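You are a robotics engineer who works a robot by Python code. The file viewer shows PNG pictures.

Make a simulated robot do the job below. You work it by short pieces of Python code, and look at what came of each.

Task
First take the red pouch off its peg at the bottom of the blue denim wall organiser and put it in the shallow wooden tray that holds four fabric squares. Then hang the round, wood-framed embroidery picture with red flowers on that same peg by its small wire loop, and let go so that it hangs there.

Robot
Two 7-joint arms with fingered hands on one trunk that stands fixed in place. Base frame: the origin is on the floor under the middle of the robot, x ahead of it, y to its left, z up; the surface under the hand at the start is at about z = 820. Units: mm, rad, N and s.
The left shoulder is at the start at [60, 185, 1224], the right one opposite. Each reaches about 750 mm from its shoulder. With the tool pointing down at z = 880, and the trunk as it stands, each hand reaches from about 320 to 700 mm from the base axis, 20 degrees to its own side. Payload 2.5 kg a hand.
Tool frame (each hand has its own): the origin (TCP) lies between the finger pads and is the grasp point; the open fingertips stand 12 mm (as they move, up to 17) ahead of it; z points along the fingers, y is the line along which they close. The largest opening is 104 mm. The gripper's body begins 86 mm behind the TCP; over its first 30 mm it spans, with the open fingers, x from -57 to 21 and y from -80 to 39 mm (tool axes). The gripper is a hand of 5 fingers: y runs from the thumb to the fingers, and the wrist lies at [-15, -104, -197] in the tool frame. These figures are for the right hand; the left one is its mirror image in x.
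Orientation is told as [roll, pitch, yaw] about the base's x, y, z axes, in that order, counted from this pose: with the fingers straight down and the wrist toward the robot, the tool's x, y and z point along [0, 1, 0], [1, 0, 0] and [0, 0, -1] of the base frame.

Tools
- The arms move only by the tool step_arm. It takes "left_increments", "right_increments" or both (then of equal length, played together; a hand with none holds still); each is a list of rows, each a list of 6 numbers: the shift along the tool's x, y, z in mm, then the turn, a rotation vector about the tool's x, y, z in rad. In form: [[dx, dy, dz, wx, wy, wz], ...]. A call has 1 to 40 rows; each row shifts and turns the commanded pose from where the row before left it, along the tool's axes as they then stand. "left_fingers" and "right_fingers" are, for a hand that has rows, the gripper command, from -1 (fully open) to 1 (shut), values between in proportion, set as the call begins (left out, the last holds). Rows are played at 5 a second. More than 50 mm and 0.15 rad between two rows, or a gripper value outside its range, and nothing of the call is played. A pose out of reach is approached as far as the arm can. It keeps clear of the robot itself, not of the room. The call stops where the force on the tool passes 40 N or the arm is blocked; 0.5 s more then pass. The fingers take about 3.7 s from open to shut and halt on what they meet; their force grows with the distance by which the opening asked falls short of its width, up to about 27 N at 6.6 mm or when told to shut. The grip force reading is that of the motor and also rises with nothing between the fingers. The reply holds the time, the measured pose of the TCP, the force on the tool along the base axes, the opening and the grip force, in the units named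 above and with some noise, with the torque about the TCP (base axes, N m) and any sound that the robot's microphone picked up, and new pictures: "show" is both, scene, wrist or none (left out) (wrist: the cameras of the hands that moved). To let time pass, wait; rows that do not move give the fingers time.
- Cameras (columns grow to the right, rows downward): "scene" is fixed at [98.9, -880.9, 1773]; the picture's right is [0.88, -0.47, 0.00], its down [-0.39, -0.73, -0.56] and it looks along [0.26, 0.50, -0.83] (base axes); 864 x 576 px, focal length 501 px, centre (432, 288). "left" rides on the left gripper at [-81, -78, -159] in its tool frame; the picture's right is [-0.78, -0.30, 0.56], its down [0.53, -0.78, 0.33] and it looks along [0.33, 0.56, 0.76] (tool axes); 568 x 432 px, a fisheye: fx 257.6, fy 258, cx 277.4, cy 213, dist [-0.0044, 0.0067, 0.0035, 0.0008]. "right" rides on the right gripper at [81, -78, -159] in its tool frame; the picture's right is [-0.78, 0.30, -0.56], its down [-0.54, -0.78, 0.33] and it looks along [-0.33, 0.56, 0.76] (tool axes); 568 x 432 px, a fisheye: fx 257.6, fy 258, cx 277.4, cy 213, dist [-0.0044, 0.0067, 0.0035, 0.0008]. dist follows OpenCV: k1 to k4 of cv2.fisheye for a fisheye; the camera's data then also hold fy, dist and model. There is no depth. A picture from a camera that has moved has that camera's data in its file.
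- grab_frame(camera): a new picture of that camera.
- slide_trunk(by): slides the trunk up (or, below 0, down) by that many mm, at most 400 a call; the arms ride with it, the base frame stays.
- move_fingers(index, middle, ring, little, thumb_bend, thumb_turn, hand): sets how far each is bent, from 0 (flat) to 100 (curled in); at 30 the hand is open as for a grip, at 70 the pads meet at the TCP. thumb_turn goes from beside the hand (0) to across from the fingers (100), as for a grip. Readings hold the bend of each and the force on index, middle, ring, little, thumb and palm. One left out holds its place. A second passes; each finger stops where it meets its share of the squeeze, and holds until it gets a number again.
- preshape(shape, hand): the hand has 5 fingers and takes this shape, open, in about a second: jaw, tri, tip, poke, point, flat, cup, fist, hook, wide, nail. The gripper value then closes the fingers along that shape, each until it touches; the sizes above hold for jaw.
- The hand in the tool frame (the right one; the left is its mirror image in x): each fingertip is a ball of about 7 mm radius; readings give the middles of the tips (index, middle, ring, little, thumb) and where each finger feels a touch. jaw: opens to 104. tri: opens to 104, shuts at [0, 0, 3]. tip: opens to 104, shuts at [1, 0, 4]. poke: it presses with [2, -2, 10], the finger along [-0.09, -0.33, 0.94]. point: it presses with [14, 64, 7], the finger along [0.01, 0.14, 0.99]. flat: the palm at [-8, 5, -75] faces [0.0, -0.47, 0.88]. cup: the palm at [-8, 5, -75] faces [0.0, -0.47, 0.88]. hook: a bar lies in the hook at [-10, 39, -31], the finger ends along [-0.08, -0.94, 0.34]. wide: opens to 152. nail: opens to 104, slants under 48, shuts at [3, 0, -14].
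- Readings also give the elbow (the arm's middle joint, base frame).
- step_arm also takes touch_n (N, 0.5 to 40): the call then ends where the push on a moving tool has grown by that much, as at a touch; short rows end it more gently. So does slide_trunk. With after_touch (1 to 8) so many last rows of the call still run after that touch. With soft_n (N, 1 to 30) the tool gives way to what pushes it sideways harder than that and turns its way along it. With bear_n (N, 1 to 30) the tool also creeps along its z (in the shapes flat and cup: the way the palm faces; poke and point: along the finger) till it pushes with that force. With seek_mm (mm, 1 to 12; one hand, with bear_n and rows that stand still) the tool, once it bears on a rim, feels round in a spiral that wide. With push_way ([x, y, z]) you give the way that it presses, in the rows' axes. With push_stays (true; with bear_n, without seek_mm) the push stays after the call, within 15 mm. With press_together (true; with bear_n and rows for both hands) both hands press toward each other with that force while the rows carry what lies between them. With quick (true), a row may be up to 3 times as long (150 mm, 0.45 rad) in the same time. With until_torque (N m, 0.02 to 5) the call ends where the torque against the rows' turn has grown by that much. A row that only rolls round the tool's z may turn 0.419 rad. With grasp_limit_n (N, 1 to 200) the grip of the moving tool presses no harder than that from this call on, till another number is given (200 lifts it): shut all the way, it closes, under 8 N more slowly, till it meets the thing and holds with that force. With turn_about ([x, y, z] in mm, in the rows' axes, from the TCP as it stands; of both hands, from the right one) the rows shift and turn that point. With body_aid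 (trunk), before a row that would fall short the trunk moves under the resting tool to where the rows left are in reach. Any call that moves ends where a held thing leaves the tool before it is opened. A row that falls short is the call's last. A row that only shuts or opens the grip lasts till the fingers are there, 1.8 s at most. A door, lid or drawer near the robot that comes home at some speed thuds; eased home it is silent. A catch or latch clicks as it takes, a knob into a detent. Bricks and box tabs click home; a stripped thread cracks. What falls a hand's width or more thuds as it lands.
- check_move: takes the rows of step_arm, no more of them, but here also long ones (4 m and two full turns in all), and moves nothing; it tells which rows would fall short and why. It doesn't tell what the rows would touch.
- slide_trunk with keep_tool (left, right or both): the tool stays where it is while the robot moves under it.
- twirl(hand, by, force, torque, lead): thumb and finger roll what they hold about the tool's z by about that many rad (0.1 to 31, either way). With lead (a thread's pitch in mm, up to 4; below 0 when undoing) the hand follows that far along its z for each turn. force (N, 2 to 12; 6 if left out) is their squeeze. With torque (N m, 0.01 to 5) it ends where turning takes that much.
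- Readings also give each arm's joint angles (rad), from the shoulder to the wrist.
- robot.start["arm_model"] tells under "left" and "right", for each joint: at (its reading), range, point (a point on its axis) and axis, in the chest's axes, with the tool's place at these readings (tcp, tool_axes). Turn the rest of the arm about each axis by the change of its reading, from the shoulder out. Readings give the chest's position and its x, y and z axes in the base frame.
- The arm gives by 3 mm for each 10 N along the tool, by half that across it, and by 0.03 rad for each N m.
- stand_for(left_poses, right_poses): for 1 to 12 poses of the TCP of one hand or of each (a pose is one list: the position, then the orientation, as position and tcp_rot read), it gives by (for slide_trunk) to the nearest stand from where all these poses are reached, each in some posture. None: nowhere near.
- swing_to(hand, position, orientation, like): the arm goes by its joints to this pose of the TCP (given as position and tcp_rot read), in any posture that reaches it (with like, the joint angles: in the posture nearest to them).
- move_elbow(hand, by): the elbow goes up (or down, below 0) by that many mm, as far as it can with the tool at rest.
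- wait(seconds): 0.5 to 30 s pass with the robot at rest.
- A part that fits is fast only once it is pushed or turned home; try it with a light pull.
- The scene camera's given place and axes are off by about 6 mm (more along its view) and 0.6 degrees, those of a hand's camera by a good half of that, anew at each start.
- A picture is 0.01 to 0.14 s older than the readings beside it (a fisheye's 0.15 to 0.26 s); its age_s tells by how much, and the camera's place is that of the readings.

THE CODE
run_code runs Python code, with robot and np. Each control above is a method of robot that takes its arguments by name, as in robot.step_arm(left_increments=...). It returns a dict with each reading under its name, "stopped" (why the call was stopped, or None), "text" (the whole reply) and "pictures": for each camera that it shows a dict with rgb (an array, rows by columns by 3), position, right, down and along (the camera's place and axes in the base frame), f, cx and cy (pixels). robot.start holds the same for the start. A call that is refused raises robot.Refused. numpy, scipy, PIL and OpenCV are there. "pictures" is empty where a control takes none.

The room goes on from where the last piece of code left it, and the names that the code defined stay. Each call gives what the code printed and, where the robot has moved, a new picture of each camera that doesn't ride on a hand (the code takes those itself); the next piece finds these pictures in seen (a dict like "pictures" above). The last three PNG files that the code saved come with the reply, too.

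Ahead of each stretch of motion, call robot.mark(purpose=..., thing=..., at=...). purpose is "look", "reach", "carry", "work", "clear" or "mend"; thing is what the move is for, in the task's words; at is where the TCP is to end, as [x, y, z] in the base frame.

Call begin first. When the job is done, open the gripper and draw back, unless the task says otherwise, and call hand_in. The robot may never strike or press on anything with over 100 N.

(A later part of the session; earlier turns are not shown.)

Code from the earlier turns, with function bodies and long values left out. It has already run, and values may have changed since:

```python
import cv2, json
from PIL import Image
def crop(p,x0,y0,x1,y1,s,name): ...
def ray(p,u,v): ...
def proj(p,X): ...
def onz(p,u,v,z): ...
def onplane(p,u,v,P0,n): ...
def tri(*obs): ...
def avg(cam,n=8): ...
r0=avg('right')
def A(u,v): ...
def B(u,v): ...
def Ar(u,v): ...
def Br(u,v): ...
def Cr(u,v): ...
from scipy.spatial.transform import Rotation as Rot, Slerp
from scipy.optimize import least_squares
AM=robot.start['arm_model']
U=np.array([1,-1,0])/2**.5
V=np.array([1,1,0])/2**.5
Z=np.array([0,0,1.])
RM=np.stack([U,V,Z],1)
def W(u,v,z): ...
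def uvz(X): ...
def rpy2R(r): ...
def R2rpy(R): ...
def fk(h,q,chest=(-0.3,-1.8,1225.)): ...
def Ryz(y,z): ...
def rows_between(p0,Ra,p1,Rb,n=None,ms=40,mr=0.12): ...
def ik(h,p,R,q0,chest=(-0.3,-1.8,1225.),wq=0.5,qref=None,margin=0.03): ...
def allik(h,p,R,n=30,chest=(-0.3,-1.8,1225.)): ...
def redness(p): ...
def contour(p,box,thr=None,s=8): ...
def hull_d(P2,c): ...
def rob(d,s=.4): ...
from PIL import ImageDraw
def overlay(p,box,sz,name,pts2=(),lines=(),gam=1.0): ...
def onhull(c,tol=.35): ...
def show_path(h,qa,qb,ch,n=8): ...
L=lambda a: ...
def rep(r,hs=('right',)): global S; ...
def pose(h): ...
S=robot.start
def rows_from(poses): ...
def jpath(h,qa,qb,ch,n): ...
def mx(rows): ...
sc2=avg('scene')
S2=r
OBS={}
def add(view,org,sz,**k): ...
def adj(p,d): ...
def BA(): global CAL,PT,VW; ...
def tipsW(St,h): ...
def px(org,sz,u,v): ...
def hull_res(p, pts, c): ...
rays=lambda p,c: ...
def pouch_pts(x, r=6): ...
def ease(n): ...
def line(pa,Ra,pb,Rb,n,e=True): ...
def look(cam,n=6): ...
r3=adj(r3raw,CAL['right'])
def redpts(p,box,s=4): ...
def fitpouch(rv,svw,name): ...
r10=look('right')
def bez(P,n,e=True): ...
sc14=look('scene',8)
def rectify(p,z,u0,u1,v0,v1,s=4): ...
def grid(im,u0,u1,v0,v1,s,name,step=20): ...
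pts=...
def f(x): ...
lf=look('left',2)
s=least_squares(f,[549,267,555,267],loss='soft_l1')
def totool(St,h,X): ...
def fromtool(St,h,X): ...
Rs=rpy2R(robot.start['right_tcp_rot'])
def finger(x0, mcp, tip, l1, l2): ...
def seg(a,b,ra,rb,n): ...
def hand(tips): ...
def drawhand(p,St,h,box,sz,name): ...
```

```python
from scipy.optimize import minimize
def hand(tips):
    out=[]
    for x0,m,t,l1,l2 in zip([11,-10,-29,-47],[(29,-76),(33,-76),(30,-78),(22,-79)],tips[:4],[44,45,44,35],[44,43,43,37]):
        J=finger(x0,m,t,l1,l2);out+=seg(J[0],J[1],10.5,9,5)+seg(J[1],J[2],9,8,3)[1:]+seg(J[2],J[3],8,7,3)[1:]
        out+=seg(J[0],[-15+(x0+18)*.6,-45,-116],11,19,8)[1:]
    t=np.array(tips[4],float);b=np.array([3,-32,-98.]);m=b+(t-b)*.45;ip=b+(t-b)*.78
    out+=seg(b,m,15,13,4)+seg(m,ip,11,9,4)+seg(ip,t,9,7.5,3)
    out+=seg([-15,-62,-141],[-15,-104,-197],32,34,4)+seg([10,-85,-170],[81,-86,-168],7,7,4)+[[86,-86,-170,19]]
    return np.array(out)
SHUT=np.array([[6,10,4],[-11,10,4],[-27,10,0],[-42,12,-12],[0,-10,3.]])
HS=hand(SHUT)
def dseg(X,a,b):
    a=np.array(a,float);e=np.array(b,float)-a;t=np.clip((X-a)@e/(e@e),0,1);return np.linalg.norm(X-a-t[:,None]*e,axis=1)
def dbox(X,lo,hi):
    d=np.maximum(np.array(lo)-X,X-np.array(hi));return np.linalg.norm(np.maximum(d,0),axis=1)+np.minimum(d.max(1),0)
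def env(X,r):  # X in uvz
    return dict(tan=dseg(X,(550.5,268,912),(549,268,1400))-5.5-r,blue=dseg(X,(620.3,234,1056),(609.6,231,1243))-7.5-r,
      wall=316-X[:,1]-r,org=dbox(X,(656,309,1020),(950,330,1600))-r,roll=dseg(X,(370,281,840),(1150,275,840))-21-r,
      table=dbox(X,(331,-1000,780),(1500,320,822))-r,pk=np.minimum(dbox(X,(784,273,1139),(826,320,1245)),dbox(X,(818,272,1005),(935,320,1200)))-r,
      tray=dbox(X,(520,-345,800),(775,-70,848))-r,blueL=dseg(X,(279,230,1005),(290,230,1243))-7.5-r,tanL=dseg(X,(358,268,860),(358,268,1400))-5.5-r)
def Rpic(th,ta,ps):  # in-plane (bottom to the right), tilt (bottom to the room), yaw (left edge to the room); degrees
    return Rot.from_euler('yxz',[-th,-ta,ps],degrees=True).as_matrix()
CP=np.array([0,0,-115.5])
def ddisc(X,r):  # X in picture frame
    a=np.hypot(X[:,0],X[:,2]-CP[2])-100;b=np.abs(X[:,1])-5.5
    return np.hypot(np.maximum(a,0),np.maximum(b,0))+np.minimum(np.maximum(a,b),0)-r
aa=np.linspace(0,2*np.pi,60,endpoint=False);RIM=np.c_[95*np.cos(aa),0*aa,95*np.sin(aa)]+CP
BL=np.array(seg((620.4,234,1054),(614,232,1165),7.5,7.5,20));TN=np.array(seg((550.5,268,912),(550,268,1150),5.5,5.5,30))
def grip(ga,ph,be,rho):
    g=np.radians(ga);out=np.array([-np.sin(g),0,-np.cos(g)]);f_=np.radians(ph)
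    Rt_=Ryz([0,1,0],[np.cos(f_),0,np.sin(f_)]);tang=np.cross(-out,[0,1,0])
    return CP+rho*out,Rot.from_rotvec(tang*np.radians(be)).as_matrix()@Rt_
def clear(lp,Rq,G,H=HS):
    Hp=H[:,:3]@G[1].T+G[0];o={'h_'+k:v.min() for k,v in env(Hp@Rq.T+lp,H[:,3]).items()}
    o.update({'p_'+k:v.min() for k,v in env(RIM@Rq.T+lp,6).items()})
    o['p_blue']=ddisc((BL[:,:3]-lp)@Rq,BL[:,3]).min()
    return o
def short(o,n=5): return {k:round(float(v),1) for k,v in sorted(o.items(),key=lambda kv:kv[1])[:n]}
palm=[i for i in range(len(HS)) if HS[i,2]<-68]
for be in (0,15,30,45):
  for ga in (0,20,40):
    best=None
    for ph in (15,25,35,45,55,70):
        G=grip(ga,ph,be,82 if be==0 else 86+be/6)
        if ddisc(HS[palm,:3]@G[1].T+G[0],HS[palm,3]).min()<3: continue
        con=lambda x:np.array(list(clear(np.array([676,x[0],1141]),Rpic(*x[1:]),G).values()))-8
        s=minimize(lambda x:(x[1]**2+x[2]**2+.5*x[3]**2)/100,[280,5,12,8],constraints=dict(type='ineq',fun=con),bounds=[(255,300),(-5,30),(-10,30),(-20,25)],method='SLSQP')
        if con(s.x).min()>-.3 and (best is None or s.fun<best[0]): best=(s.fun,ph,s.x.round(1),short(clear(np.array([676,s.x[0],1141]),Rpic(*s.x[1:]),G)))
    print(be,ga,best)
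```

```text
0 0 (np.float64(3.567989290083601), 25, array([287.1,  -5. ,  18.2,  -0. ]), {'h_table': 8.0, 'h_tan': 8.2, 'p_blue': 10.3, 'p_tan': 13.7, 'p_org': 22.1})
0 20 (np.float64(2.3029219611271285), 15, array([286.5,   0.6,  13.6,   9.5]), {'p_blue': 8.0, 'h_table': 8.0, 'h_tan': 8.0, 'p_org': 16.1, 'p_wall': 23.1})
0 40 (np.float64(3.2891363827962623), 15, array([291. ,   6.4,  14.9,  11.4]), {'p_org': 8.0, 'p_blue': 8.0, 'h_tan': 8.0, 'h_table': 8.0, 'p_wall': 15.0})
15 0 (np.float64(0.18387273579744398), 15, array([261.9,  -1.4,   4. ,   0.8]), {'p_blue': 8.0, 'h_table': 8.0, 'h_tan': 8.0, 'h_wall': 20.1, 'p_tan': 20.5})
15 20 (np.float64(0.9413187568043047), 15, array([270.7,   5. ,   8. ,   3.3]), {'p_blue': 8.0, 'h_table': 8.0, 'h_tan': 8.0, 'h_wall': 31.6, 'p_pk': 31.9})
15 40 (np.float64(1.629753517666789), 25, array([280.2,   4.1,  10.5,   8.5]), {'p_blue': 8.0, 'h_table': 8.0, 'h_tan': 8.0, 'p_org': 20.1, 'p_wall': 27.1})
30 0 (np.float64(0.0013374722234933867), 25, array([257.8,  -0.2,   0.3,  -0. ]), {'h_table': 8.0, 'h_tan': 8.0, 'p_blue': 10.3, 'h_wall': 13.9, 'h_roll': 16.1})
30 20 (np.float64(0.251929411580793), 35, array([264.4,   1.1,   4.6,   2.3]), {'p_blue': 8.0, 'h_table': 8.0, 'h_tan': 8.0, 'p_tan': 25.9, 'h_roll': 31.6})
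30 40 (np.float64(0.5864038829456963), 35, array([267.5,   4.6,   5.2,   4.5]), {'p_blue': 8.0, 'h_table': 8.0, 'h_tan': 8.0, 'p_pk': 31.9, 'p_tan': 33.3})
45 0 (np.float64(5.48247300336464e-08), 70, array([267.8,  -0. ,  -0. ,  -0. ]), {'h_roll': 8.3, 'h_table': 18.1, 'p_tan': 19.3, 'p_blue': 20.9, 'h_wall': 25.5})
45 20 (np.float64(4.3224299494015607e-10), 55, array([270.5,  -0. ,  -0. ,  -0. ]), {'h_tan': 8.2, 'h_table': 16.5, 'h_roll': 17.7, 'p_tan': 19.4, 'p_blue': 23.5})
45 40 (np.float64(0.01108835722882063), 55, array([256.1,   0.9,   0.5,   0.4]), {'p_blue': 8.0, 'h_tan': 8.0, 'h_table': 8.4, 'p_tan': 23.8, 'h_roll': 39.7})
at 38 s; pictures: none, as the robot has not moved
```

```python
for cz in (1063,1160):
  for yaw in (0,-25):
    zd=np.cos(np.radians(yaw))*U+np.sin(np.radians(yaw))*V
    print(cz,yaw,'left palm down');allik('left',W(310,94,826),Ryz(Z,zd),14,chest=(0,-1.8,cz))
    print(cz,yaw,'left palm up');allik('left',W(310,94,826),Ryz(-Z,zd),14,chest=(0,-1.8,cz))
G=grip(20,15,0,82)
def tcp(lp,Rq,G): return RM@(np.array(lp)+Rq@G[0]),RM@Rq@G[1]
for cz in (1063,1160,1225):
    print(cz,'hang');allik('right',*tcp([676,286,1141],Rpic(1,13.6,9.5),G),14,chest=(0,-1.8,cz))
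    print(cz,'thread');allik('right',*tcp([676,232,1152],Rpic(30,25,5),G),14,chest=(0,-1.8,cz))
print(short(clear(np.array([676,232,1152]),Rpic(30,25,5),G)))
```

```text
1063 0 left palm down
   [-0.55 -0.37 -0.32  1.56  2.22 -1.14 -2.69] elbow [-95.  19. 840.] margin 0.03
   [ 0.72  0.13 -2.16  1.56 -1.72 -1.57  2.18] elbow [ 18. 307. 853.] margin 0.4
   [ 0.4   0.26 -1.74  1.56 -2.09 -1.24  2.3 ] elbow [-52. 280. 817.] margin 0.66
   [-0.04  0.2  -1.15  1.56  0.41  0.92 -0.46] elbow [-116.  196.  795.] margin 0.61
1063 0 left palm up
   [-0.47 -0.19 -0.98  2.27 -0.41 -1.15  2.97] elbow [-118.   49.  824.] margin 0.03
   [ 1.15  0.01 -1.98  2.27  0.07 -1.56 -1.56] elbow [ 95. 334. 945.] margin 0.24
   [ 0.2   0.11 -1.36  2.27 -0.3  -1.43 -2.56] elbow [-54. 221. 799.] margin 0.24
   [ 1.74 -0.35 -2.25  2.27 -2.83  1.42  2.28] elbow [ 162.  272. 1092.] margin 0.03
   [ 0.16  0.1  -1.33  2.27  2.83  1.42  0.53] elbow [-60. 211. 796.] margin 0.03
1063 -25 left palm down
   [-0.28 -0.22 -0.3   1.51  2.12 -1.24 -2.21] elbow [-80.  87. 806.] margin 0.18
   [ 1.    0.14 -2.36  1.51 -1.77 -1.54  2.65] elbow [ 50. 345. 906.] margin 0.2
   [ 0.22  0.32 -1.23  1.51  0.24  0.92  0.11] elbow [-91. 267. 809.] margin 0.73
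1063 -25 left palm up
   [-0.42 -0.37 -0.59  2.3   0.18 -1.5   2.25] elbow [-72.  35. 830.] margin 0.03
   [ 1.95 -0.2  -2.48  2.3  -0.22 -0.93 -0.76] elbow [ 135.  302. 1145.] margin 0.08
   [ 0.06  0.15 -0.91  2.3   0.34 -1.3   2.97] elbow [-87. 210. 795.] margin 0.03
   [ 0.79  0.42 -1.54  2.3   0.32 -1.02 -2.49] elbow [-24. 366. 885.] margin 0.21
   [-0.1   0.02 -0.79  2.3  -2.83  1.37 -0.38] elbow [-90. 157. 793.] margin 0.03
   [ 0.27  0.29 -1.09  2.3  -2.78  1.21  0.09] elbow [-74. 271. 811.] margin 0.08
1160 0 left palm down
   [-0.27 -0.37 -0.14  0.94  2.32 -1.46 -2.92] elbow [-51.  67. 913.] margin 0.03
   [ 0.57 -0.1  -2.39  0.94 -1.57 -1.81  2.51] elbow [ 34. 239. 927.] margin 0.17
   [-0.25 -0.28 -0.32  0.94 -0.63  1.39  0.15] elbow [-63.  83. 906.] margin 0.12
   [-0.01  0.   -1.08  0.94  0.23  1.31 -0.25] elbow [-72. 166. 890.] margin 0.4
1160 0 left palm up
   [-0.64 -0.23 -0.71  1.99 -0.22 -0.72  2.71] elbow [-135.   19.  942.] margin 0.17
   [ 0.97  0.04 -2.17  1.99 -0.19 -1.35 -1.47] elbow [ 69. 322. 998.] margin 0.4
   [ 0.05  0.21 -1.32  1.99 -0.42 -1.02 -2.49] elbow [-103.  211.  892.] margin 0.51
   [ 0.04  0.21 -1.31  1.99  2.72  1.02  0.64] elbow [-104.  210.  892.] margin 0.14
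   [ 0.38  0.24 -1.63  1.99  2.76  1.16  1.01] elbow [-51. 275. 912.] margin 0.1
1160 -25 left palm down
   [-0.06 -0.3  -0.08  0.86  2.07 -1.58 -2.51] elbow [-29. 118. 901.] margin 0.11
   [ 0.73 -0.07 -2.54  0.86 -1.69 -1.75  2.92] elbow [ 52. 269. 949.] margin 0.03
   [ 0.21  0.09 -1.18  0.87  0.1   1.34  0.19] elbow [-46. 222. 897.] margin 0.49
1160 -25 left palm up
   [-0.51 -0.37 -0.39  2.02  0.34 -1.2   1.94] elbow [-89.  23. 934.] margin 0.03
   [ 1.46 -0.06 -2.54  2.02 -0.36 -0.89 -1.06] elbow [ 118.  342. 1114.] margin 0.03
   [-0.18  0.14 -0.79  2.02  0.39 -0.97  2.62] elbow [-128.  165.  892.] margin 0.38
   [ 0.56  0.44 -1.56  2.02  0.14 -0.73 -2.61] elbow [-63. 336. 945.] margin 0.4
   [-0.51 -0.37 -0.4   2.02 -2.8   1.2  -1.2 ] elbow [-89.  23. 934.] margin 0.03
   [ 1.46 -0.06 -2.54  2.02  2.78  0.89  2.09] elbow [ 118.  342. 1114.] margin 0.03
   [-0.27  0.04 -0.69  2.02 -2.75  1.02 -0.68] elbow [-126.  131.  895.] margin 0.11
   [-0.02  0.26 -0.95  2.02 -2.78  0.89 -0.28] elbow [-123.  215.  895.] margin 0.08
1063 hang
   [ 0.4   0.42 -0.07  1.66  0.36 -0.38 -1.84] elbow [331. -84. 844.] margin 0.82
   [ 0.46  0.65 -0.33  1.66 -0.1  -0.35 -1.12] elbow [ 366. -121.  876.] margin 0.85
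   [ 0.55  0.8  -0.55  1.66 -0.38 -0.39 -0.66] elbow [ 388. -138.  905.] margin 0.85
   [ 0.88  0.99 -1.09  1.66 -0.65 -0.54 -0.07] elbow [ 419. -149.  968.] margin 0.85
   [ 1.48  1.02 -1.91  1.66 -0.71 -0.76  0.37] elbow [ 439. -133. 1043.] margin 0.65
   [ 1.12  1.03 -1.42  1.66 -0.69 -0.63  0.13] elbow [ 430. -146.  999.] margin 0.85
   [ 0.7  -0.37  0.82  1.66 -2.48  0.92 -0.03] elbow [238.  95. 876.] margin 0.03
   [ 0.48 -0.05  0.39  1.66 -2.44  0.66  0.42] elbow [269.  15. 832.] margin 0.35
   [ 0.79  0.96 -0.96  1.66  2.53  0.5   2.97] elbow [ 413. -149.  954.] margin 0.03
1063 thread
   [ 1.19  0.06  1.55  1.03  0.65 -1.41  2.08] elbow [374.  62. 963.] margin 0.46
   [ 0.61  0.71 -0.12  1.03  2.56 -0.52  2.05] elbow [ 391. -116.  904.] margin 0.31
   [ 1.    1.03 -1.21  1.03 -2.24 -0.6   1.23] elbow [ 425. -152.  986.] margin 0.62
   [ 1.35  1.04 -1.85  1.03 -1.82 -0.77  1.1 ] elbow [ 436. -142. 1025.] margin 0.72
   [ 1.    0.09  1.22  1.03 -2.19  1.27 -0.92] elbow [366.  43. 926.] margin 0.49
   [ 1.68  0.31  2.54  1.03  2.8   1.5  -1.63] elbow [ 418.   25. 1074.] margin 0.03
   [ 0.65  0.43  0.38  1.03 -1.33  0.77 -0.81] elbow [371. -59. 881.] margin 0.83
   [ 0.6   0.66 -0.03  1.03 -0.74  0.56 -1.01] elbow [ 387. -108.  898.] margin 0.99
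   [ 0.62  0.77 -0.26  1.03 -0.35  0.49 -1.22] elbow [ 396. -127.  915.] margin 0.99
   [ 0.68  0.87 -0.5   1.03  0.06  0.48 -1.47] elbow [ 405. -141.  934.] margin 0.99
   [ 0.8   0.97 -0.82  1.03  0.51  0.51 -1.72] elbow [ 415. -150.  959.] margin 0.99
1160 hang
   [ 1.37 -0.37  2.14  1.41  0.4  -1.34  2.08] elbow [ 292.  146. 1097.] margin 0.03
   [ 0.32  0.39 -0.14  1.41  0.54 -0.04 -2.05] elbow [312. -91. 928.] margin 0.79
   [ 0.32  0.41 -0.17  1.41 -0.06 -0.04 -1.42] elbow [316. -95. 930.] margin 0.81
   [ 0.33  0.46 -0.23  1.41 -0.92 -0.06 -0.51] elbow [ 324. -102.  936.] margin 0.86
   [ 0.5   0.73 -0.71  1.41 -1.26 -0.37  0.21] elbow [ 374. -130.  984.] margin 1.1
   [ 1.17  0.88 -1.83  1.41 -0.99 -0.84  0.59] elbow [ 432. -108. 1084.] margin 0.74
   [ 0.65 -0.37  1.    1.41 -2.18  0.88 -0.46] elbow [232.  86. 962.] margin 0.03
   [ 0.31  0.17  0.13  1.41 -1.86  0.25  0.09] elbow [280. -53. 914.] margin 0.58
   [ 0.35  0.52 -0.31  1.41  1.96  0.12  2.97] elbow [ 334. -109.  943.] margin 0.03
1160 thread
   [ 1.01  0.24  1.63  0.56  0.8  -1.3   1.78] elbow [ 386.    7. 1023.] margin 0.53
   [ 0.69  0.59 -0.21  0.56  2.83 -0.83  1.64] elbow [389. -80. 997.] margin 0.03
   [ 1.21  0.72 -2.32  0.56 -1.42 -1.13  1.22] elbow [ 428.  -70. 1072.] margin 0.24
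   [ 1.12  0.76 -2.    0.56 -1.69 -1.05  1.22] elbow [ 426.  -81. 1063.] margin 0.53
   [ 0.87  0.76 -1.16  0.56 -2.41 -0.88  1.33] elbow [ 412.  -96. 1033.] margin 0.45
   [ 0.88  0.26  1.19  0.56 -1.89  1.18 -1.29] elbow [ 377.   -7. 1003.] margin 0.53
   [ 0.72  0.4   0.47  0.56 -1.13  0.96 -1.3 ] elbow [377. -46. 987.] margin 0.53
   [ 0.68  0.5   0.12  0.57 -0.71  0.87 -1.39] elbow [382. -65. 990.] margin 0.53
   [ 0.72  0.66 -0.5   0.57  0.04  0.82 -1.61] elbow [ 396.  -89. 1007.] margin 0.53
   [ 0.79  0.73 -0.86  0.57  0.43  0.84 -1.73] elbow [ 405.  -95. 1021.] margin 0.53
1225 hang
   [ 1.07 -0.33  1.92  1.15  0.66 -1.22  2.07] elbow [ 284.  120. 1094.] margin 0.07
   [ 0.32  0.18  0.08  1.15  2.34 -0.27  2.17] elbow [282. -53. 980.] margin 0.52
   [ 0.52  0.64 -0.83  1.15 -1.72 -0.48  0.69] elbow [ 366. -108. 1037.] margin 1.04
   [ 1.07  0.73 -1.91  1.15 -1.1  -0.93  0.8 ] elbow [ 421.  -76. 1117.] margin 0.65
   [ 0.7  -0.33  1.22  1.15 -2.05  0.94 -0.81] elbow [ 248.   83. 1030.] margin 0.07
   [ 0.36  0.02  0.35  1.15 -1.31  0.42 -0.72] elbow [261. -18. 979.] margin 0.42
   [ 0.33  0.34 -0.17  1.15  0.06  0.21 -1.62] elbow [306. -78. 989.] margin 0.74
   [ 0.36  0.45 -0.37  1.15  0.73  0.26 -2.12] elbow [ 326.  -93. 1001.] margin 0.85
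1225 thread
{'h_table': 19.4, 'p_blue': 28.2, 'p_pk': 33.5, 'h_tray': 55.2, 'p_org': 67.2}
at 38 s; pictures: none, as the robot has not moved
```

```python
import time
HL=HS*[-1,1,1,1]
Rtab=np.array([[-1,0,0],[0,0,-1],[0,-1,0.]]).T   # picture frame on the table, in uvz
lptab=np.array([389,-21.5,825.7])
def Gleft(yaw,dv=0):
    zd=np.array([np.cos(np.radians(yaw)),np.sin(np.radians(yaw)),0]);return Rtab.T@(np.array([314,94+dv,825.7])-lptab),Rtab.T@Ryz(Z,zd)
def armsph(h,q,ch):
    p,R,pts,_=fk(h,q,ch);H=(HS if h=='right' else HL)[::3];H=np.r_[H,(HS if h=='right' else HL)[-1:]]
    A_=np.array(seg(pts[1],pts[3],50,46,5)[2:]+seg(pts[3],pts[5],46,36,6)[1:])
    return p,R,np.r_[A_,np.c_[H[:,:3]@R.T+p,H[:,3]]]
def envmin(Sp,ch):
    e=env(uvz(Sp[:,:3]),Sp[:,3]);e['torso']=dbox(Sp[:,:3],(-200,-105,ch[2]-130),(105,105,ch[2]+400))-Sp[:,3];e['col']=dbox(Sp[:,:3],(-250,-70,0),(-40,70,1400))-Sp[:,3]
    return {k:v.min() for k,v in e.items()}
qRnow=np.array(S['right_joint angles']);qLnow=np.array(S['left_joint angles'])
def solve_ho(cz,GL,GR,qpick,qth,n=8,seed=0):
    ch=np.array([0,-1.8,cz]);rg=np.r_[AM['left']['range'],AM['right']['range']];rs=np.random.RandomState(seed);out=[]
    w=np.array([1.3,1.3,1,1,.7,.8,.7])
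    def parts(x):
        pl,Rl,SL=armsph('left',x[:7],ch);pr,Rr,SR=armsph('right',x[7:],ch)
        Ra=Rl@GL[1].T;la=pl-Ra@GL[0];Rb=Rr@GR[1].T;lb=pr-Rb@GR[0]
        SP=np.c_[RIM[::5]@Ra.T+la,np.full(12,6.)]
        return la,Ra,lb,Rb,envmin(SL,ch),envmin(SR,ch),envmin(SP,ch)
    def f(x):
        la,Ra,lb,Rb,e1,e2,e3=parts(x)
        return np.r_[(la+Ra@CP-lb-Rb@CP)*.3,40*Rot.from_matrix(Ra@Rb.T).as_rotvec(),w*(x[:7]-qpick),w*(x[7:]-qth),.6*w*(x[7:]-qRnow),
            .15*np.maximum(0,30-np.array(list(e1.values())+list(e2.values()))),.15*np.maximum(0,70-np.array(list(e3.values())))]
    for i in range(n):
        x0=np.clip(np.r_[qpick,(qth+qRnow)/2]+rs.randn(14)*.7,rg[:,0]+.31,rg[:,1]-.31)
        s=least_squares(f,x0,bounds=(rg[:,0]+.3,rg[:,1]-.3),max_nfev=40)
        if all(np.abs(s.x-o[1]).max()>.3 for o in out): out.append((s.cost,s.x,np.linalg.norm(s.fun[:6])))
    out.sort(key=lambda o:o[0])
    for c,x,e in out[:4]:
        la,Ra,lb,Rb,e1,e2,e3=parts(x)
        print(round(c,2),round(e,2),'L',x[:7].round(2),'R',x[7:].round(2),'\n    centre',uvz(la+Ra@CP).round(),'face',uvz(-Ra[:,1]).round(2),'up',uvz(Ra[:,2]).round(2),short(e1,1),short(e2,1),short(e3,1))
    return out
t=time.time()
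o1=solve_ho(1100,Gleft(0),grip(15,18,0,82),np.array([0,0.15,-1.15,1.4,0.35,1.0,-0.4]),np.array([0.75,0.85,-0.7,0.9,0.3,0.6,-1.65]),n=10);print(time.time()-t)
```

```text
3.55 0.03 L [-0.52  0.81 -0.91  1.88 -0.17  1.14 -0.27] R [ 0.62  1.09 -1.04  2.04 -1.12  1.22 -1.94] 
    centre [159.  46. 827.] face [-0.02 -0.36  0.93] up [-0.28 -0.89 -0.35] {'wall': 29.8} {'table': 29.3} {'table': 75.1}
3.94 0.02 L [-0.36  0.51 -0.62  1.16 -0.34  1.69 -0.46] R [ 0.85  0.63 -1.27  1.73 -1.42  1.13 -2.14] 
    centre [157. 163. 744.] face [-0.1  -0.65  0.76] up [ 0.05 -0.76 -0.65] {'wall': 30.0} {'table': 29.5} {'wall': 74.9}
4.41 0.05 L [ 0.02  0.33 -0.64  2.21  1.81 -0.51 -0.14] R [ 0.27  1.53 -0.73  1.67 -0.31  1.71 -1.06] 
    centre [ 300.   36. 1011.] face [0.77 0.39 0.51] up [-0.48 -0.18  0.86] {'wall': 29.9} {'tray': 29.6} {'blueL': 96.0}
4.5 0.09 L [-0.16  0.54 -1.    0.93 -0.64  1.71 -0.78] R [ 0.28  1.25 -1.58  2.21 -1.95  0.01 -2.17] 
    centre [ 87.  40. 672.] face [-0.41 -0.75  0.51] up [-0.2  -0.48 -0.86] {'wall': 29.6} {'table': 34.2} {'col': 69.8}
4.686115264892578
at 38 s; pictures: none, as the robot has not moved
```

```python
_env=envmin
def envmin(Sp,ch):
    e=_env(Sp,ch);e['table']-=35;e['wall']-=15;return e
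GR=grip(15,18,0,82)
for cz in (1063,1120):
  for yaw in (0,-15):
    ch=np.array([0,-1.8,cz]);GL=Gleft(yaw)
    qp,_=ik('left',*tcp(lptab,Rtab,GL),np.array([0,0.15,-1.15,1.4,0.35,1.0,-0.4]),ch)
    qt,_=ik('right',*tcp([676,232,1152],Rpic(30,25,5),GR),np.array([0.75,0.85,-0.7,0.9,0.3,0.6,-1.65]),ch)
    print(cz,yaw,qp,qt);o=solve_ho(cz,GL,GR,qp,qt,n=6)
envmin=_env
```

```text
1063 0 [-0.051  0.185 -1.129  1.548  0.38   0.915 -0.431] [ 0.816  0.891 -0.728  0.885  0.275  0.61  -1.597]
4.0 0.02 L [ 0.16  0.14 -1.03  1.87 -0.59  0.85  0.11] R [ 0.43  2.02 -0.17  1.87 -0.52  1.49 -2.37] 
    centre [343. -28. 996.] face [-0.55 -0.5   0.67] up [-0.13 -0.74 -0.66] {'wall': 30.0} {'torso': 154.3} {'table': 69.5}
4.46 0.07 L [ 0.11  0.16 -0.67  2.05  2.03 -0.6  -0.39] R [ 0.46  1.79 -0.88  1.73 -0.24  1.69 -1.1 ] 
    centre [ 314.   17. 1007.] face [0.71 0.35 0.61] up [-0.62 -0.09  0.78] {'wall': 29.6} {'table': 39.5} {'table': 69.7}
6.43 0.1 L [ 0.01  0.15 -0.85  2.03 -1.17  0.29 -2.27] R [ 0.64  2.08 -0.81  1.91  0.05  1.71  0.52] 
    centre [ 347.   63. 1045.] face [ 0.92  0.04 -0.39] up [0.16 0.88 0.46] {'wall': 29.2} {'torso': 153.9} {'blueL': 81.6}
6.45 0.17 L [-0.13  0.4  -0.89  1.17  2.2  -1.    0.31] R [-0.5   0.74 -0.99  0.97 -0.1   1.71 -0.62] 
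    centre [167. -12. 657.] face [ 0.56 -0.19 -0.81] up [0.75 0.53 0.39] {'wall': 29.7} {'table': 29.1} {'col': 69.6}
1063 -15 [ 0.146  0.294 -1.23   1.544  0.372  0.902 -0.157] [ 0.816  0.891 -0.728  0.885  0.275  0.61  -1.597]
5.29 0.13 L [-0.07  0.37 -0.99  2.21  1.25  0.08  1.46] R [ 0.49  1.91 -1.04  1.93  0.04  1.71  0.02] 
    centre [ 319.   61. 1004.] face [ 0.85  0.25 -0.46] up [0.15 0.72 0.67] {'wall': 29.6} {'table': 35.1} {'table': 69.4}
5.51 0.14 L [ 0.06  0.24 -0.96  2.1   1.77  0.02  1.13] R [ 0.58  1.9  -0.89  1.84  0.07  1.71  0.36] 
    centre [ 358.   78. 1033.] face [ 0.87  0.14 -0.47] up [0.19 0.79 0.58] {'wall': 29.3} {'table': 96.1} {'blueL': 69.7}
6.45 0.06 L [ 0.23  0.07 -0.97  1.83 -0.86  0.14 -2.09] R [ 0.65  2.05 -0.81  1.81  0.11  1.6   0.79] 
    centre [ 412.   73. 1043.] face [ 0.82 -0.25 -0.51] up [0.44 0.84 0.31] {'table': 29.3} {'torso': 155.4} {'table': 99.0}
7.47 0.13 L [-0.26  0.53 -0.81  1.25 -1.28  1.25 -1.  ] R [-0.6   1.   -1.18  1.67 -2.56 -0.95 -2.62] 
    centre [ 90.  -6. 577.] face [-0.6  -0.77 -0.24] up [ 0.28  0.07 -0.96] {'wall': 28.7} {'table': 27.3} {'col': 68.8}
1120 0 [-0.004  0.109 -1.158  1.224  0.354  1.142 -0.353] [ 0.814  0.757 -0.739  0.619  0.254  0.802 -1.647]
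5.52 0.1 L [-0.03  0.31 -0.75  2.06  1.96 -0.37  0.34] R [ 0.41  1.75 -1.01  1.78 -0.12  1.71 -0.42] 
    centre [ 323.   52. 1030.] face [ 0.91  0.39 -0.13] up [-0.08  0.48  0.87] {'wall': 29.5} {'table': 29.8} {'table': 74.6}
5.64 0.11 L [-0.34  0.6  -0.86  0.98 -0.67  1.61 -1.19] R [ 0.12  1.14 -1.51  2.21 -2.02 -0.03 -2.56] 
    centre [ 57.  57. 686.] face [-0.3  -0.93  0.21] up [ 0.04 -0.23 -0.97] {'wall': 29.1} {'table': 28.2} {'col': 69.9}
6.44 0.08 L [ 0.25  0.05 -0.94  1.63 -0.97  0.43 -2.25] R [ 0.54  2.03 -1.04  1.73  0.09  1.7   0.41] 
    centre [ 414.   36. 1044.] face [ 0.84 -0.17 -0.52] up [0.41 0.83 0.38] {'wall': 29.3} {'torso': 157.2} {'table': 100.1}
6.95 0.06 L [ 0.16  0.06 -1.64  1.07 -0.5   1.33  0.26] R [-0.18  1.56 -2.05  1.56 -2.38 -1.33 -1.04] 
    centre [ 120. -220.  773.] face [-0.31 -0.15  0.94] up [-0.91 -0.22 -0.34] {'col': 29.7} {'table': 29.4} {'col': 69.7}
1120 -15 [ 0.159  0.198 -1.256  1.219  0.324  1.127 -0.094] [ 0.814  0.757 -0.739  0.619  0.254  0.802 -1.647]
4.15 0.22 L [ 0.05  0.24 -0.95  1.65 -0.07  0.99  1.75] R [ 0.53  1.6  -0.81  1.78 -0.54  1.71 -0.85] 
    centre [ 285.   30. 1010.] face [0.59 0.57 0.57] up [-0.66 -0.07  0.75] {'wall': 29.6} {'table': 69.6} {'table': 70.7}
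6.29 0.08 L [-0.6   0.77 -0.79  0.89 -0.4   1.64 -1.14] R [-0.09  0.42 -1.03  1.88 -1.99  0.81 -2.7 ] 
    centre [-51. 125. 666.] face [ 0.03 -0.94  0.35] up [ 0.02 -0.35 -0.94] {'wall': 29.2} {'table': 29.1} {'col': 69.2}
6.59 0.13 L [ 0.19  0.12 -1.01  1.79  1.45  0.    1.89] R [ 0.56  1.67 -0.78  1.55 -0.05  1.71  0.89] 
    centre [ 434.   90. 1028.] face [ 0.74 -0.18 -0.65] up [0.41 0.89 0.22] {'wall': 29.1} {'table': 161.6} {'table': 94.8}
7.7 0.06 L [ 0.05  0.06 -0.87  1.67 -0.43  0.45 -2.37] R [ 0.71  1.93 -0.65  2.01 -0.15  1.33  1.26] 
    centre [ 390.  113. 1051.] face [ 0.8  -0.43 -0.42] up [0.5  0.86 0.07] {'table': 29.4} {'torso': 160.8} {'tanL': 80.7}
at 38 s; pictures: none, as the robot has not moved
```

```python
ch=np.array(S['chest position']);GL=Gleft(0)
qLh=np.array([0.16,0.14,-1.03,1.87,-0.59,0.85,0.11]);qRh=np.array([0.43,2.02,-0.17,1.87,-0.52,1.49,-2.37])
pl,Rl,_,_=fk('left',qLh,ch);Rho=Rl@GL[1].T;lho=pl-Rho@GL[0]
prh,Rrh=lho+Rho@GR[0],Rho@GR[1];qRh,e=ik('right',prh,Rrh,qRh,ch);print(qRh,e,uvz(prh),uvz(Rrh.T))
print('centre in right tool',(CP-GR[0])@GR[1],'loop',(-GR[0])@GR[1])
prw=prh+Rrh@np.array([40,0,-130]);qRw,e=ik('right',prw,Rrh,qRh,ch);print('wait',uvz(prw),qRw,e)
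ppick,Rpick=tcp(lptab,Rtab,GL)
qLp,e=ik('left',ppick,Rpick,np.array([-0.05,0.185,-1.13,1.55,0.38,0.915,-0.43]),ch)
qLpre,e=ik('left',ppick-70*U,Rpick,qLp,ch);print(qLpre,e)
def simpath(h,qa,qb,G=None,n=8):
    for t in np.linspace(0,1,n+1):
        p,R,Sp=armsph(h,qa+(qb-qa)*t,ch);s_=''
        if G is not None:
            Ra=R@G[1].T;la=p-Ra@G[0];s_=(uvz(la+Ra@CP).round(),'up',uvz(Ra[:,2]).round(2),'face',uvz(-Ra[:,1]).round(2),short(envmin(np.c_[RIM@Ra.T+la,np.full(60,6.)],ch),1))
        print('  ',uvz(p).round(),'z',uvz(R[:,2]).round(2),short(envmin(Sp,ch),2),*s_)
print('left reach');simpath('left',qLnow,qLpre)
print('left carry');simpath('left',qLp,qLh,GL,5)
print('right reach');simpath('right',qRnow,qRw)
qRt=np.array([0.816,0.891,-0.728,0.885,0.275,0.61,-1.597])
qRpt,e=ik('right',*tcp([676,190,1135],Rpic(30,25,5),GR),qRt,ch)
print('right carry',qRpt);simpath('right',qRh,qRpt,GR,10)
```

```text
[ 0.462  2.025 -0.197  1.878 -0.525  1.49  -2.374] 0.000188853922139826 [ 370.422   19.461 1055.968] [[-0.134  0.839  0.528]
 [ 0.551  0.506 -0.664]
 [-0.824  0.202 -0.529]]
centre in right tool [-68.771   0.     44.66 ] loop [-178.618    0.      80.352]
wait [ 472.195   26.741 1145.903] [-0.239  2.309  0.18   1.039 -0.256  1.833 -2.708] 0.005403433432468313
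[-0.191  0.377 -1.148  1.722  0.357  0.988 -0.467] 0.0005064133594015829
left reach
   [ 10.  96. 452.] z [ 0.14 -0.74 -0.66] {'torso': 45.2, 'col': 82.9}
   [ 75. 122. 467.] z [ 0.2  -0.61 -0.77] {'torso': 48.5, 'col': 81.6}
   [137. 138. 498.] z [ 0.31 -0.47 -0.82] {'torso': 51.9, 'col': 82.1}
   [191. 145. 541.] z [ 0.46 -0.34 -0.82] {'torso': 55.2, 'col': 83.9}
   [232. 143. 594.] z [ 0.62 -0.23 -0.75] {'torso': 58.7, 'col': 86.7}
   [259. 134. 653.] z [ 0.77 -0.14 -0.62] {'torso': 62.2, 'col': 89.9}
   [270. 120. 714.] z [ 0.9  -0.08 -0.44] {'table': 63.9, 'torso': 65.8}
   [264. 106. 772.] z [ 0.97 -0.03 -0.23] {'table': 53.2, 'torso': 69.5}
   [244.  94. 826.] z [ 1. -0. -0.] {'wall': 66.6, 'torso': 73.2}
left carry
   [314.  94. 826.] z [ 1. -0. -0.] {'table': 11.9, 'torso': 47.9} [389.  94. 826.] up [ 0. -1.  0.] face [-0. -0.  1.] {'table': -2.3}
   [312.  76. 872.] z [ 0.99 -0.1   0.14] {'table': 39.2, 'torso': 46.8} [386.  69. 882.] up [-0.08 -0.99 -0.11] face [-0.15 -0.1   0.98] {'table': 38.0}
   [306.  56. 909.] z [ 0.95 -0.2   0.24] {'torso': 45.7, 'wall': 64.3} [377.  42. 927.] up [-0.14 -0.96 -0.25] face [-0.28 -0.2   0.94] {'table': 67.9}
   [297.  37. 937.] z [ 0.91 -0.29  0.3 ] {'torso': 44.6, 'wall': 57.5} [365.  15. 960.] up [-0.16 -0.91 -0.39] face [-0.39 -0.31  0.87] {'table': 87.6}
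   [288.  19. 957.] z [ 0.86 -0.38  0.34] {'torso': 43.4, 'wall': 50.7} [352.  -9. 983.] up [-0.16 -0.83 -0.54] face [-0.48 -0.41  0.77] {'table': 98.0}
   [281.   5. 970.] z [ 0.83 -0.45  0.34] {'torso': 42.3, 'wall': 43.9} [343. -29. 996.] up [-0.13 -0.74 -0.67] face [-0.55 -0.51  0.66] {'table': 100.6}
right reach
   [ 625. -235.  893.] z [-0. -0. -1.] {'tray': 34.0, 'table': 60.0}
   [ 694. -223.  936.] z [ 0.23 -0.06 -0.97] {'tray': 80.0, 'table': 106.0}
   [ 728. -217.  973.] z [ 0.32 -0.13 -0.94] {'tray': 118.1, 'torso': 123.9}
   [ 732. -205.  992.] z [ 0.28 -0.14 -0.95] {'torso': 125.2, 'tray': 136.7}
   [ 711. -176.  996.] z [ 0.13 -0.07 -0.99] {'torso': 126.4, 'tray': 138.4}
   [ 670. -124.  999.] z [-0.1   0.08 -0.99] {'torso': 127.4, 'tray': 138.9}
   [ 614.  -58. 1021.] z [-0.37  0.24 -0.9 ] {'torso': 128.5, 'tray': 157.5}
   [ 545.    1. 1072.] z [-0.63  0.3  -0.72] {'torso': 129.5, 'blue': 178.9}
   [ 472.   27. 1146.] z [-0.82  0.2  -0.53] {'torso': 130.5, 'blue': 189.0}
right carry [ 0.708  0.968 -0.69   0.895  0.319  0.703 -1.598]
   [ 370.   19. 1056.] z [-0.82  0.2  -0.53] {'torso': 154.0, 'table': 202.4} [343. -29. 996.] up [-0.13 -0.74 -0.67] face [-0.55 -0.51  0.66] {'table': 100.6}
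   [ 396.   47. 1077.] z [-0.85  0.41 -0.34] {'torso': 159.6, 'blueL': 201.1} [ 353.   14. 1016.] up [-0.34 -0.58 -0.75] face [-0.53 -0.54  0.66] {'table': 117.2}
   [ 429.   67. 1099.] z [-0.82  0.56 -0.12] {'torso': 163.6, 'tan': 196.7} [ 372.   51. 1042.] up [-0.54 -0.39 -0.75] face [-0.49 -0.57  0.66] {'blueL': 97.3}
   [ 469.   80. 1116.] z [-0.74  0.66  0.12] {'torso': 166.1, 'blue': 168.5} [ 400.   80. 1071.] up [-0.72 -0.21 -0.67] face [-0.44 -0.61  0.66] {'blueL': 84.6}
   [ 514.   88. 1127.] z [-0.6   0.71  0.35] {'blue': 143.9, 'tan': 157.2} [ 438.  102. 1098.] up [-0.85 -0.03 -0.52] face [-0.38 -0.65  0.66] {'tanL': 89.0}
   [ 562.   93. 1128.] z [-0.43  0.72  0.55] {'blue': 120.9, 'tan': 154.2} [ 484.  117. 1118.] up [-0.94  0.11 -0.32] face [-0.3  -0.69  0.66] {'tan': 90.7}
   [ 611.   95. 1118.] z [-0.22  0.68  0.7 ] {'blue': 112.4, 'tray': 146.3} [ 536.  126. 1128.] up [-0.97  0.22 -0.08] face [-0.22 -0.73  0.64] {'blue': 52.8}
   [ 658.   98. 1097.] z [0.01 0.61 0.79] {'blue': 109.6, 'tray': 115.8} [ 590.  133. 1126.] up [-0.94  0.3   0.17] face [-0.14 -0.78  0.61] {'blue': 30.0}
   [ 700.  102. 1064.] z [0.24 0.54 0.81] {'tray': 81.0, 'table': 107.0} [ 644.  138. 1112.] up [-0.85  0.33  0.41] face [-0.05 -0.83  0.56] {'blue': 27.9}
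   [ 735.  110. 1022.] z [0.45 0.45 0.77] {'tray': 33.4, 'table': 58.4} [ 694.  144. 1084.] up [-0.71  0.34  0.62] face [ 0.02 -0.87  0.5 ] {'blue': 42.1}
   [761. 121. 973.] z [0.64 0.37 0.67] {'table': 1.3, 'tray': 13.0} [ 737.  153. 1044.] up [-0.53  0.32  0.78] face [ 0.08 -0.9   0.42] {'blue': 61.9}
at 38 s; pictures: none, as the robot has not moved
```

```python
prw=prh+Rrh@np.array([70,0,-65]);qRw,e=ik('right',prw,Rrh,qRh,ch);print('wait',uvz(prw),qRw,e)
simpath('right',qRnow,qRw)
def fixends(ps,a,b):
    n=len(ps)-1;out=[]
    da=a[0]-ps[0][0];db=b[0]-ps[-1][0];ra=Rot.from_matrix(a[1]@ps[0][1].T).as_rotvec();rb=Rot.from_matrix(b[1]@ps[-1][1].T).as_rotvec()
    for i,(p,R) in enumerate(ps):
        t=i/n;out.append((p+da*(1-t)+db*t,Rot.from_rotvec(ra*(1-t)+rb*t).as_matrix()@R))
    return out
def jpath(h,qa,qb,ch,n,e=True): return [fk(h,qa+(qb-qa)*t,ch)[:2] for t in (ease(n) if e else np.linspace(0,1,n+1))]
def blend(ps,k):
    ln=line(*ps[0],*ps[-1],len(ps)-1)
    return [(p*(1-k)+q*k,R@Rot.from_rotvec(k*Rot.from_matrix(R.T@Q).as_rotvec()).as_matrix()) for (p,R),(q,Q) in zip(ps,ln)]
n=26
psL=fixends(jpath('left',qLnow,qLpre,ch,n),pose('left'),(ppick-70*U,Rpick))
psR=fixends(jpath('right',qRnow,qRw,ch,n),pose('right'),(prw,Rrh))
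for k in (0,.5,1):
    rl=rows_from(blend(psL,k));rr_=rows_from(blend(psR,k))
    print(k,mx(rl),mx(rr_))
    print(robot.check_move(left_increments=rl+rows_from([psL[-1],(ppick,Rpick)]+fixends(jpath('left',qLp,qLh,ch,8),(ppick,Rpick),(pl,Rl))[1:]))['text'][:200])
    print(robot.check_move(right_increments=rr_+rows_from([psR[-1],(prh,Rrh)]+jpath('right',qRh,qRpt,ch,12,False)[1:]))['text'][:200])
```

```text
wait [ 414.622   65.027 1127.344] [-0.054  2.282  0.172  1.45  -0.275  1.59  -2.513] 0.002713151358086601
   [ 625. -235.  893.] z [-0. -0. -1.] {'tray': 34.0, 'table': 60.0}
   [ 679. -206.  923.] z [ 0.19  0.01 -0.98] {'tray': 65.2, 'table': 91.2}
   [ 705. -183.  948.] z [ 0.27  0.01 -0.96] {'tray': 90.5, 'table': 116.5}
   [ 706. -157.  961.] z [ 0.24  0.03 -0.97] {'tray': 102.8, 'torso': 126.2}
   [ 683. -119.  967.] z [ 0.11  0.11 -0.99] {'tray': 106.5, 'torso': 127.6}
   [640. -65. 976.] z [-0.1   0.23 -0.97] {'tray': 113.8, 'torso': 129.0}
   [ 577.   -4. 1004.] z [-0.36  0.33 -0.87] {'torso': 130.4, 'tray': 144.9}
   [ 499.   46. 1056.] z [-0.62  0.34 -0.71] {'torso': 131.7, 'blue': 155.9}
   [ 415.   65. 1127.] z [-0.82  0.2  -0.53] {'torso': 132.9, 'blue': 182.6}
0 (26, np.float64(25.9), np.float64(0.122)) (26, np.float64(34.7), np.float64(0.126))
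every row is in reach
left fingertips at the last pose, as now bent (base frame): [[155.0, -198.0, 1008.0], [166.0, -191.0, 1019.0], [175.0, -180.0, 1030.0], [181.0, -157.0, 1031.0], [247.0, -198.0, 9
every row is in reach
right fingertips at the last pose, as now bent (base frame): [[667.0, -405.0, 932.0], [662.0, -392.0, 942.0], [654.0, -380.0, 950.0], [630.0, -367.0, 947.0], [577.0, -505.0, 999.
0.5 (26, np.float64(23.5), np.float64(0.118)) (26, np.float64(26.5), np.float64(0.086))
every row is in reach
left fingertips at the last pose, as now bent (base frame): [[156.0, -198.0, 1008.0], [166.0, -191.0, 1019.0], [175.0, -180.0, 1030.0], [181.0, -157.0, 1031.0], [247.0, -198.0, 9
right hand would fall short: row 6, 7, 8, 9, 10, 11, 12, 13, 14, 15, 16, 17, 18, 19, 20, 21, 22, 23, 24, 25, 26, 27, 28, 29, 30, 37, 38, 39 (row 6: joint 2, 5 at its end (1 is at the shoulder); short 
1 (26, np.float64(21.3), np.float64(0.114)) (26, np.float64(21.0), np.float64(0.054))
every row is in reach
left fingertips at the last pose, as now bent (base frame): [[156.0, -198.0, 1008.0], [166.0, -191.0, 1019.0], [175.0, -180.0, 1030.0], [181.0, -157.0, 1032.0], [247.0, -198.0, 9
right hand would fall short: row 5, 6, 7, 8, 9, 10, 11, 12, 13, 14, 15, 16, 17, 18, 19, 20, 21, 22, 23, 24, 25, 26, 27, 28, 29, 30, 37, 38, 39 (row 5: joint 2, 5 at its end (1 is at the shoulder); sho
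at 38 s; pictures: scene
```

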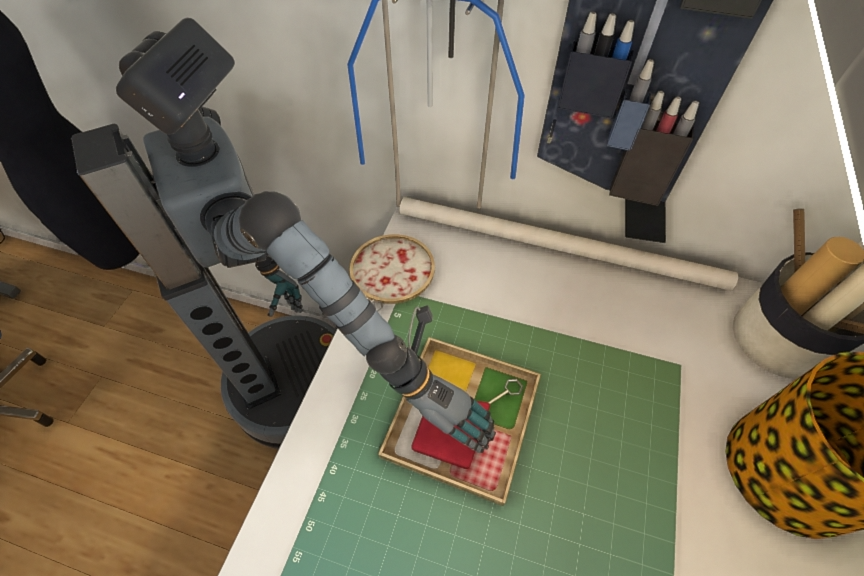

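```python
OPEN=np.array([[6,59,3],[-11,59,4],[-28,60,0],[-43,57,-19],[0,-60,2.]])
def tips_at(gap):
    t=(104-gap)/104;sh=np.array([[6,7,4],[-11,7,4],[-27,8,0],[-42,10,-12],[0,-8,3.]])
    return OPEN*(1-t)+sh*t+np.array([0,0,16*t*(1-t)])
HO=hand(OPEN)*[-1,1,1,1]
pL2=blend(psL,.7)
print([round(ddisc((uvz(HO[:,:3]@R.T+p)-lptab)@Rtab,HO[:,3]).min()) for p,R in pL2])
rl=rows_from(pL2);rr_=rows_from(psR)
c=robot.check_move(left_increments=rl,right_increments=rr_)['text'];print(c[:100]);assert c.startswith('every')
assert min(ddisc((uvz(HO[:,:3]@R.T+p)-lptab)@Rtab,HO[:,3]).min() for p,R in pL2)>20
robot.mark(purpose='reach',thing='embroidery picture',at=L(ppick))
r=robot.step_arm(left_increments=rl,right_increments=rr_,left_fingers=0.0,right_fingers=0.1,grasp_limit_n=200);rep(r,('left','right'))
S15=r;l15raw=avg('left');r15raw=avg('right');sc15=look('scene');r15=adj(r15raw,CAL['right'])
def picpts(la,Ra):
    hx=np.radians(np.arange(0,361,60));th=np.linspace(0,2*np.pi,80)
    return [np.c_[17.3*np.cos(hx),0*hx,17.3*np.sin(hx)]@Ra.T+la]+[(np.c_[100*np.cos(th),y+0*th,100*np.sin(th)]+CP)@Ra.T+la for y in(-5.3,5.3)]
PP=picpts(RM@lptab,RM@Rtab)
overlay(l15raw,(0,0,568,432),2,'a.png',proj(l15raw,tipsW(r,'left')),[proj(l15raw,x) for x in PP],gam=.8)
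overlay(r15,(0,0,568,432),2,'b.png',proj(r15,tipsW(r,'left')),[proj(r15,x) for x in PP],gam=.8)
```

```text
[287, 281, 274, 268, 262, 257, 254, 252, 251, 251, 250, 226, 202, 178, 155, 131, 109, 88, 68, 52, 42, 38, 38, 41, 47, 54, 61]
every row is in reach
left fingertips at the last pose, as now bent (base frame): [[237.0, -112.0, 8
t 44.1 stopped: None chest [2.1, -1.2, 1063.3]
left uvz [242.7  95.6 827. ] y [0.002 0.002 1.   ] z [ 1.    -0.004 -0.002] F [-0.1 -0.   0.1] M [ 0.02 -0.02 -0.01]
  gap 51.8 grip 0.0 bend [50.0, 50.0, 50.0, 50.0, 51.0, 100.0] ff [0.0, 0.0, 0.0, 0.0, 0.0, 0.0]
  tips [[-6.7, 33.1, 3.9], [10.7, 32.9, 4.7], [27.4, 34.0, -0.1], [43.3, 35.4, -11.9], [0.2, -34.1, 3.6]]
  q [-0.497, 0.173, -0.726, 1.738, -0.216, 0.955, 0.005] elbow [-193.  115.  820.]
right uvz [ 418.4   68.1 1125.2] y [ 0.555  0.502 -0.663] z [-0.821  0.201 -0.535] F [-0.1 -0.7 -0.7] M [ 0.01 -0.01  0.03]
  gap 67.4 grip 0.0 bend [44.0, 44.0, 44.0, 45.0, 44.0, 99.0] ff [0.0, 0.2, 0.0, 0.0, 0.1, 0.1]
  tips [[6.5, 41.1, 3.7], [-11.5, 41.1, 3.7], [-26.8, 42.2, 0.5], [-41.7, 42.3, -12.2], [-0.5, -42.4, 3.1]]
  q [-0.115, 2.189, 0.346, 1.442, -0.396, 1.62, -2.405] elbow [ 353. -212. 1220.]
  * left joints allow a turn about the tool's z of [1.571, -0.524]
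  * right joints allow a turn about the tool's z of [0.873, -0.698]
at 44 s; pictures: scene, a.png, b.png
```

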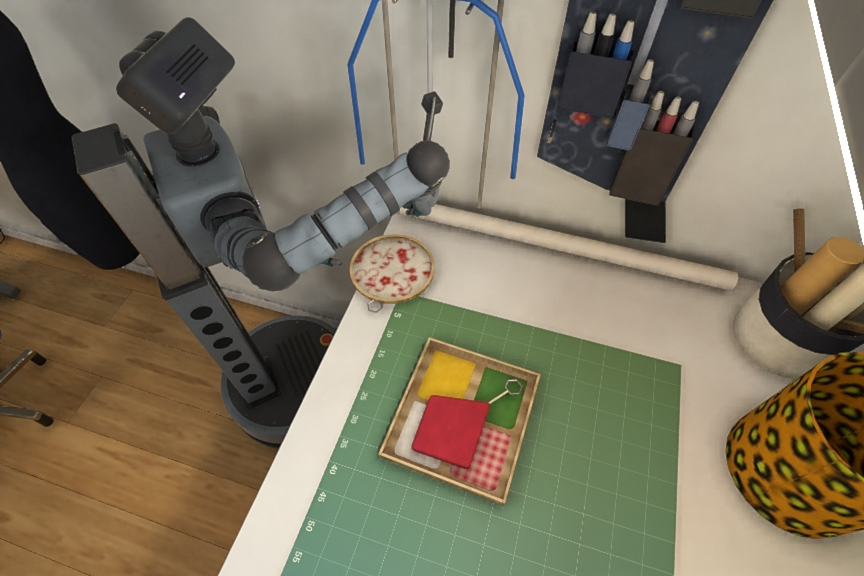

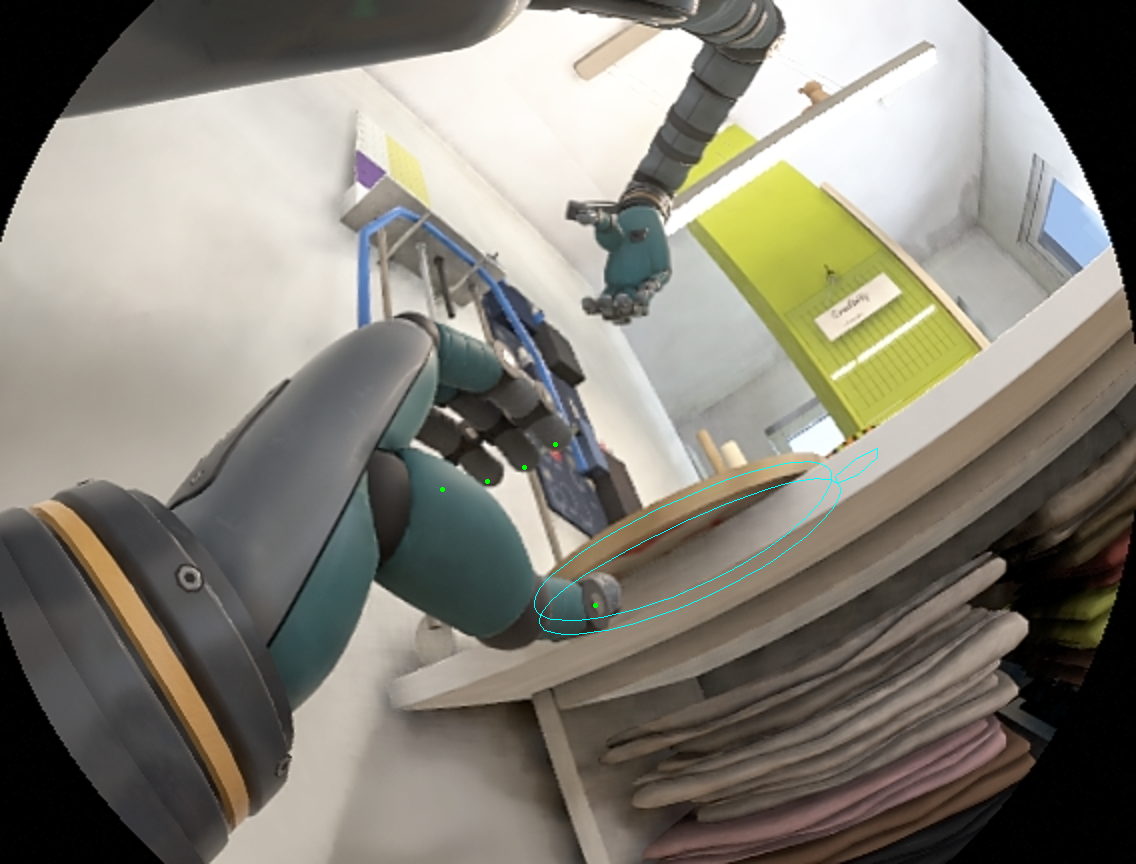

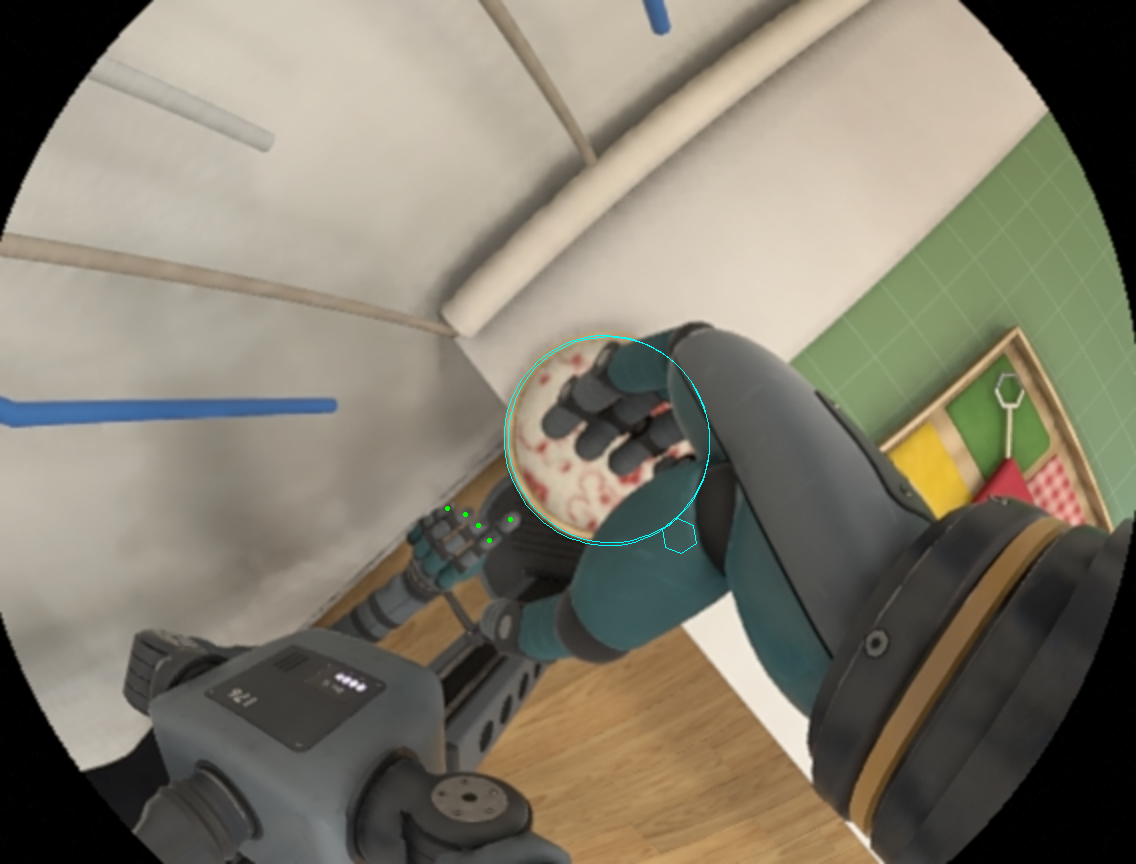

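```python
overlay(l15raw,(200,140,430,330),5,'a.png',np.r_[proj(l15raw,tipsW(S,'left')),proj(l15raw,tipsW(S,'right')),proj(l15raw,[PT[k] for k in['btip','rod','red','tan','orgcorner']])],gam=.8)
overlay(l15raw,(200,85,340,175),8,'b.png',np.r_[proj(l15raw,tipsW(S,'right')),proj(l15raw,[PT[k] for k in['btip','rod','red','tan','orgcorner']])],gam=.8)
grid(rectify(r15,822,200,440,-20,200),200,440,-20,200,4,'c.png')
```

```text
at 44 s; pictures: a.png, b.png, c.png
```

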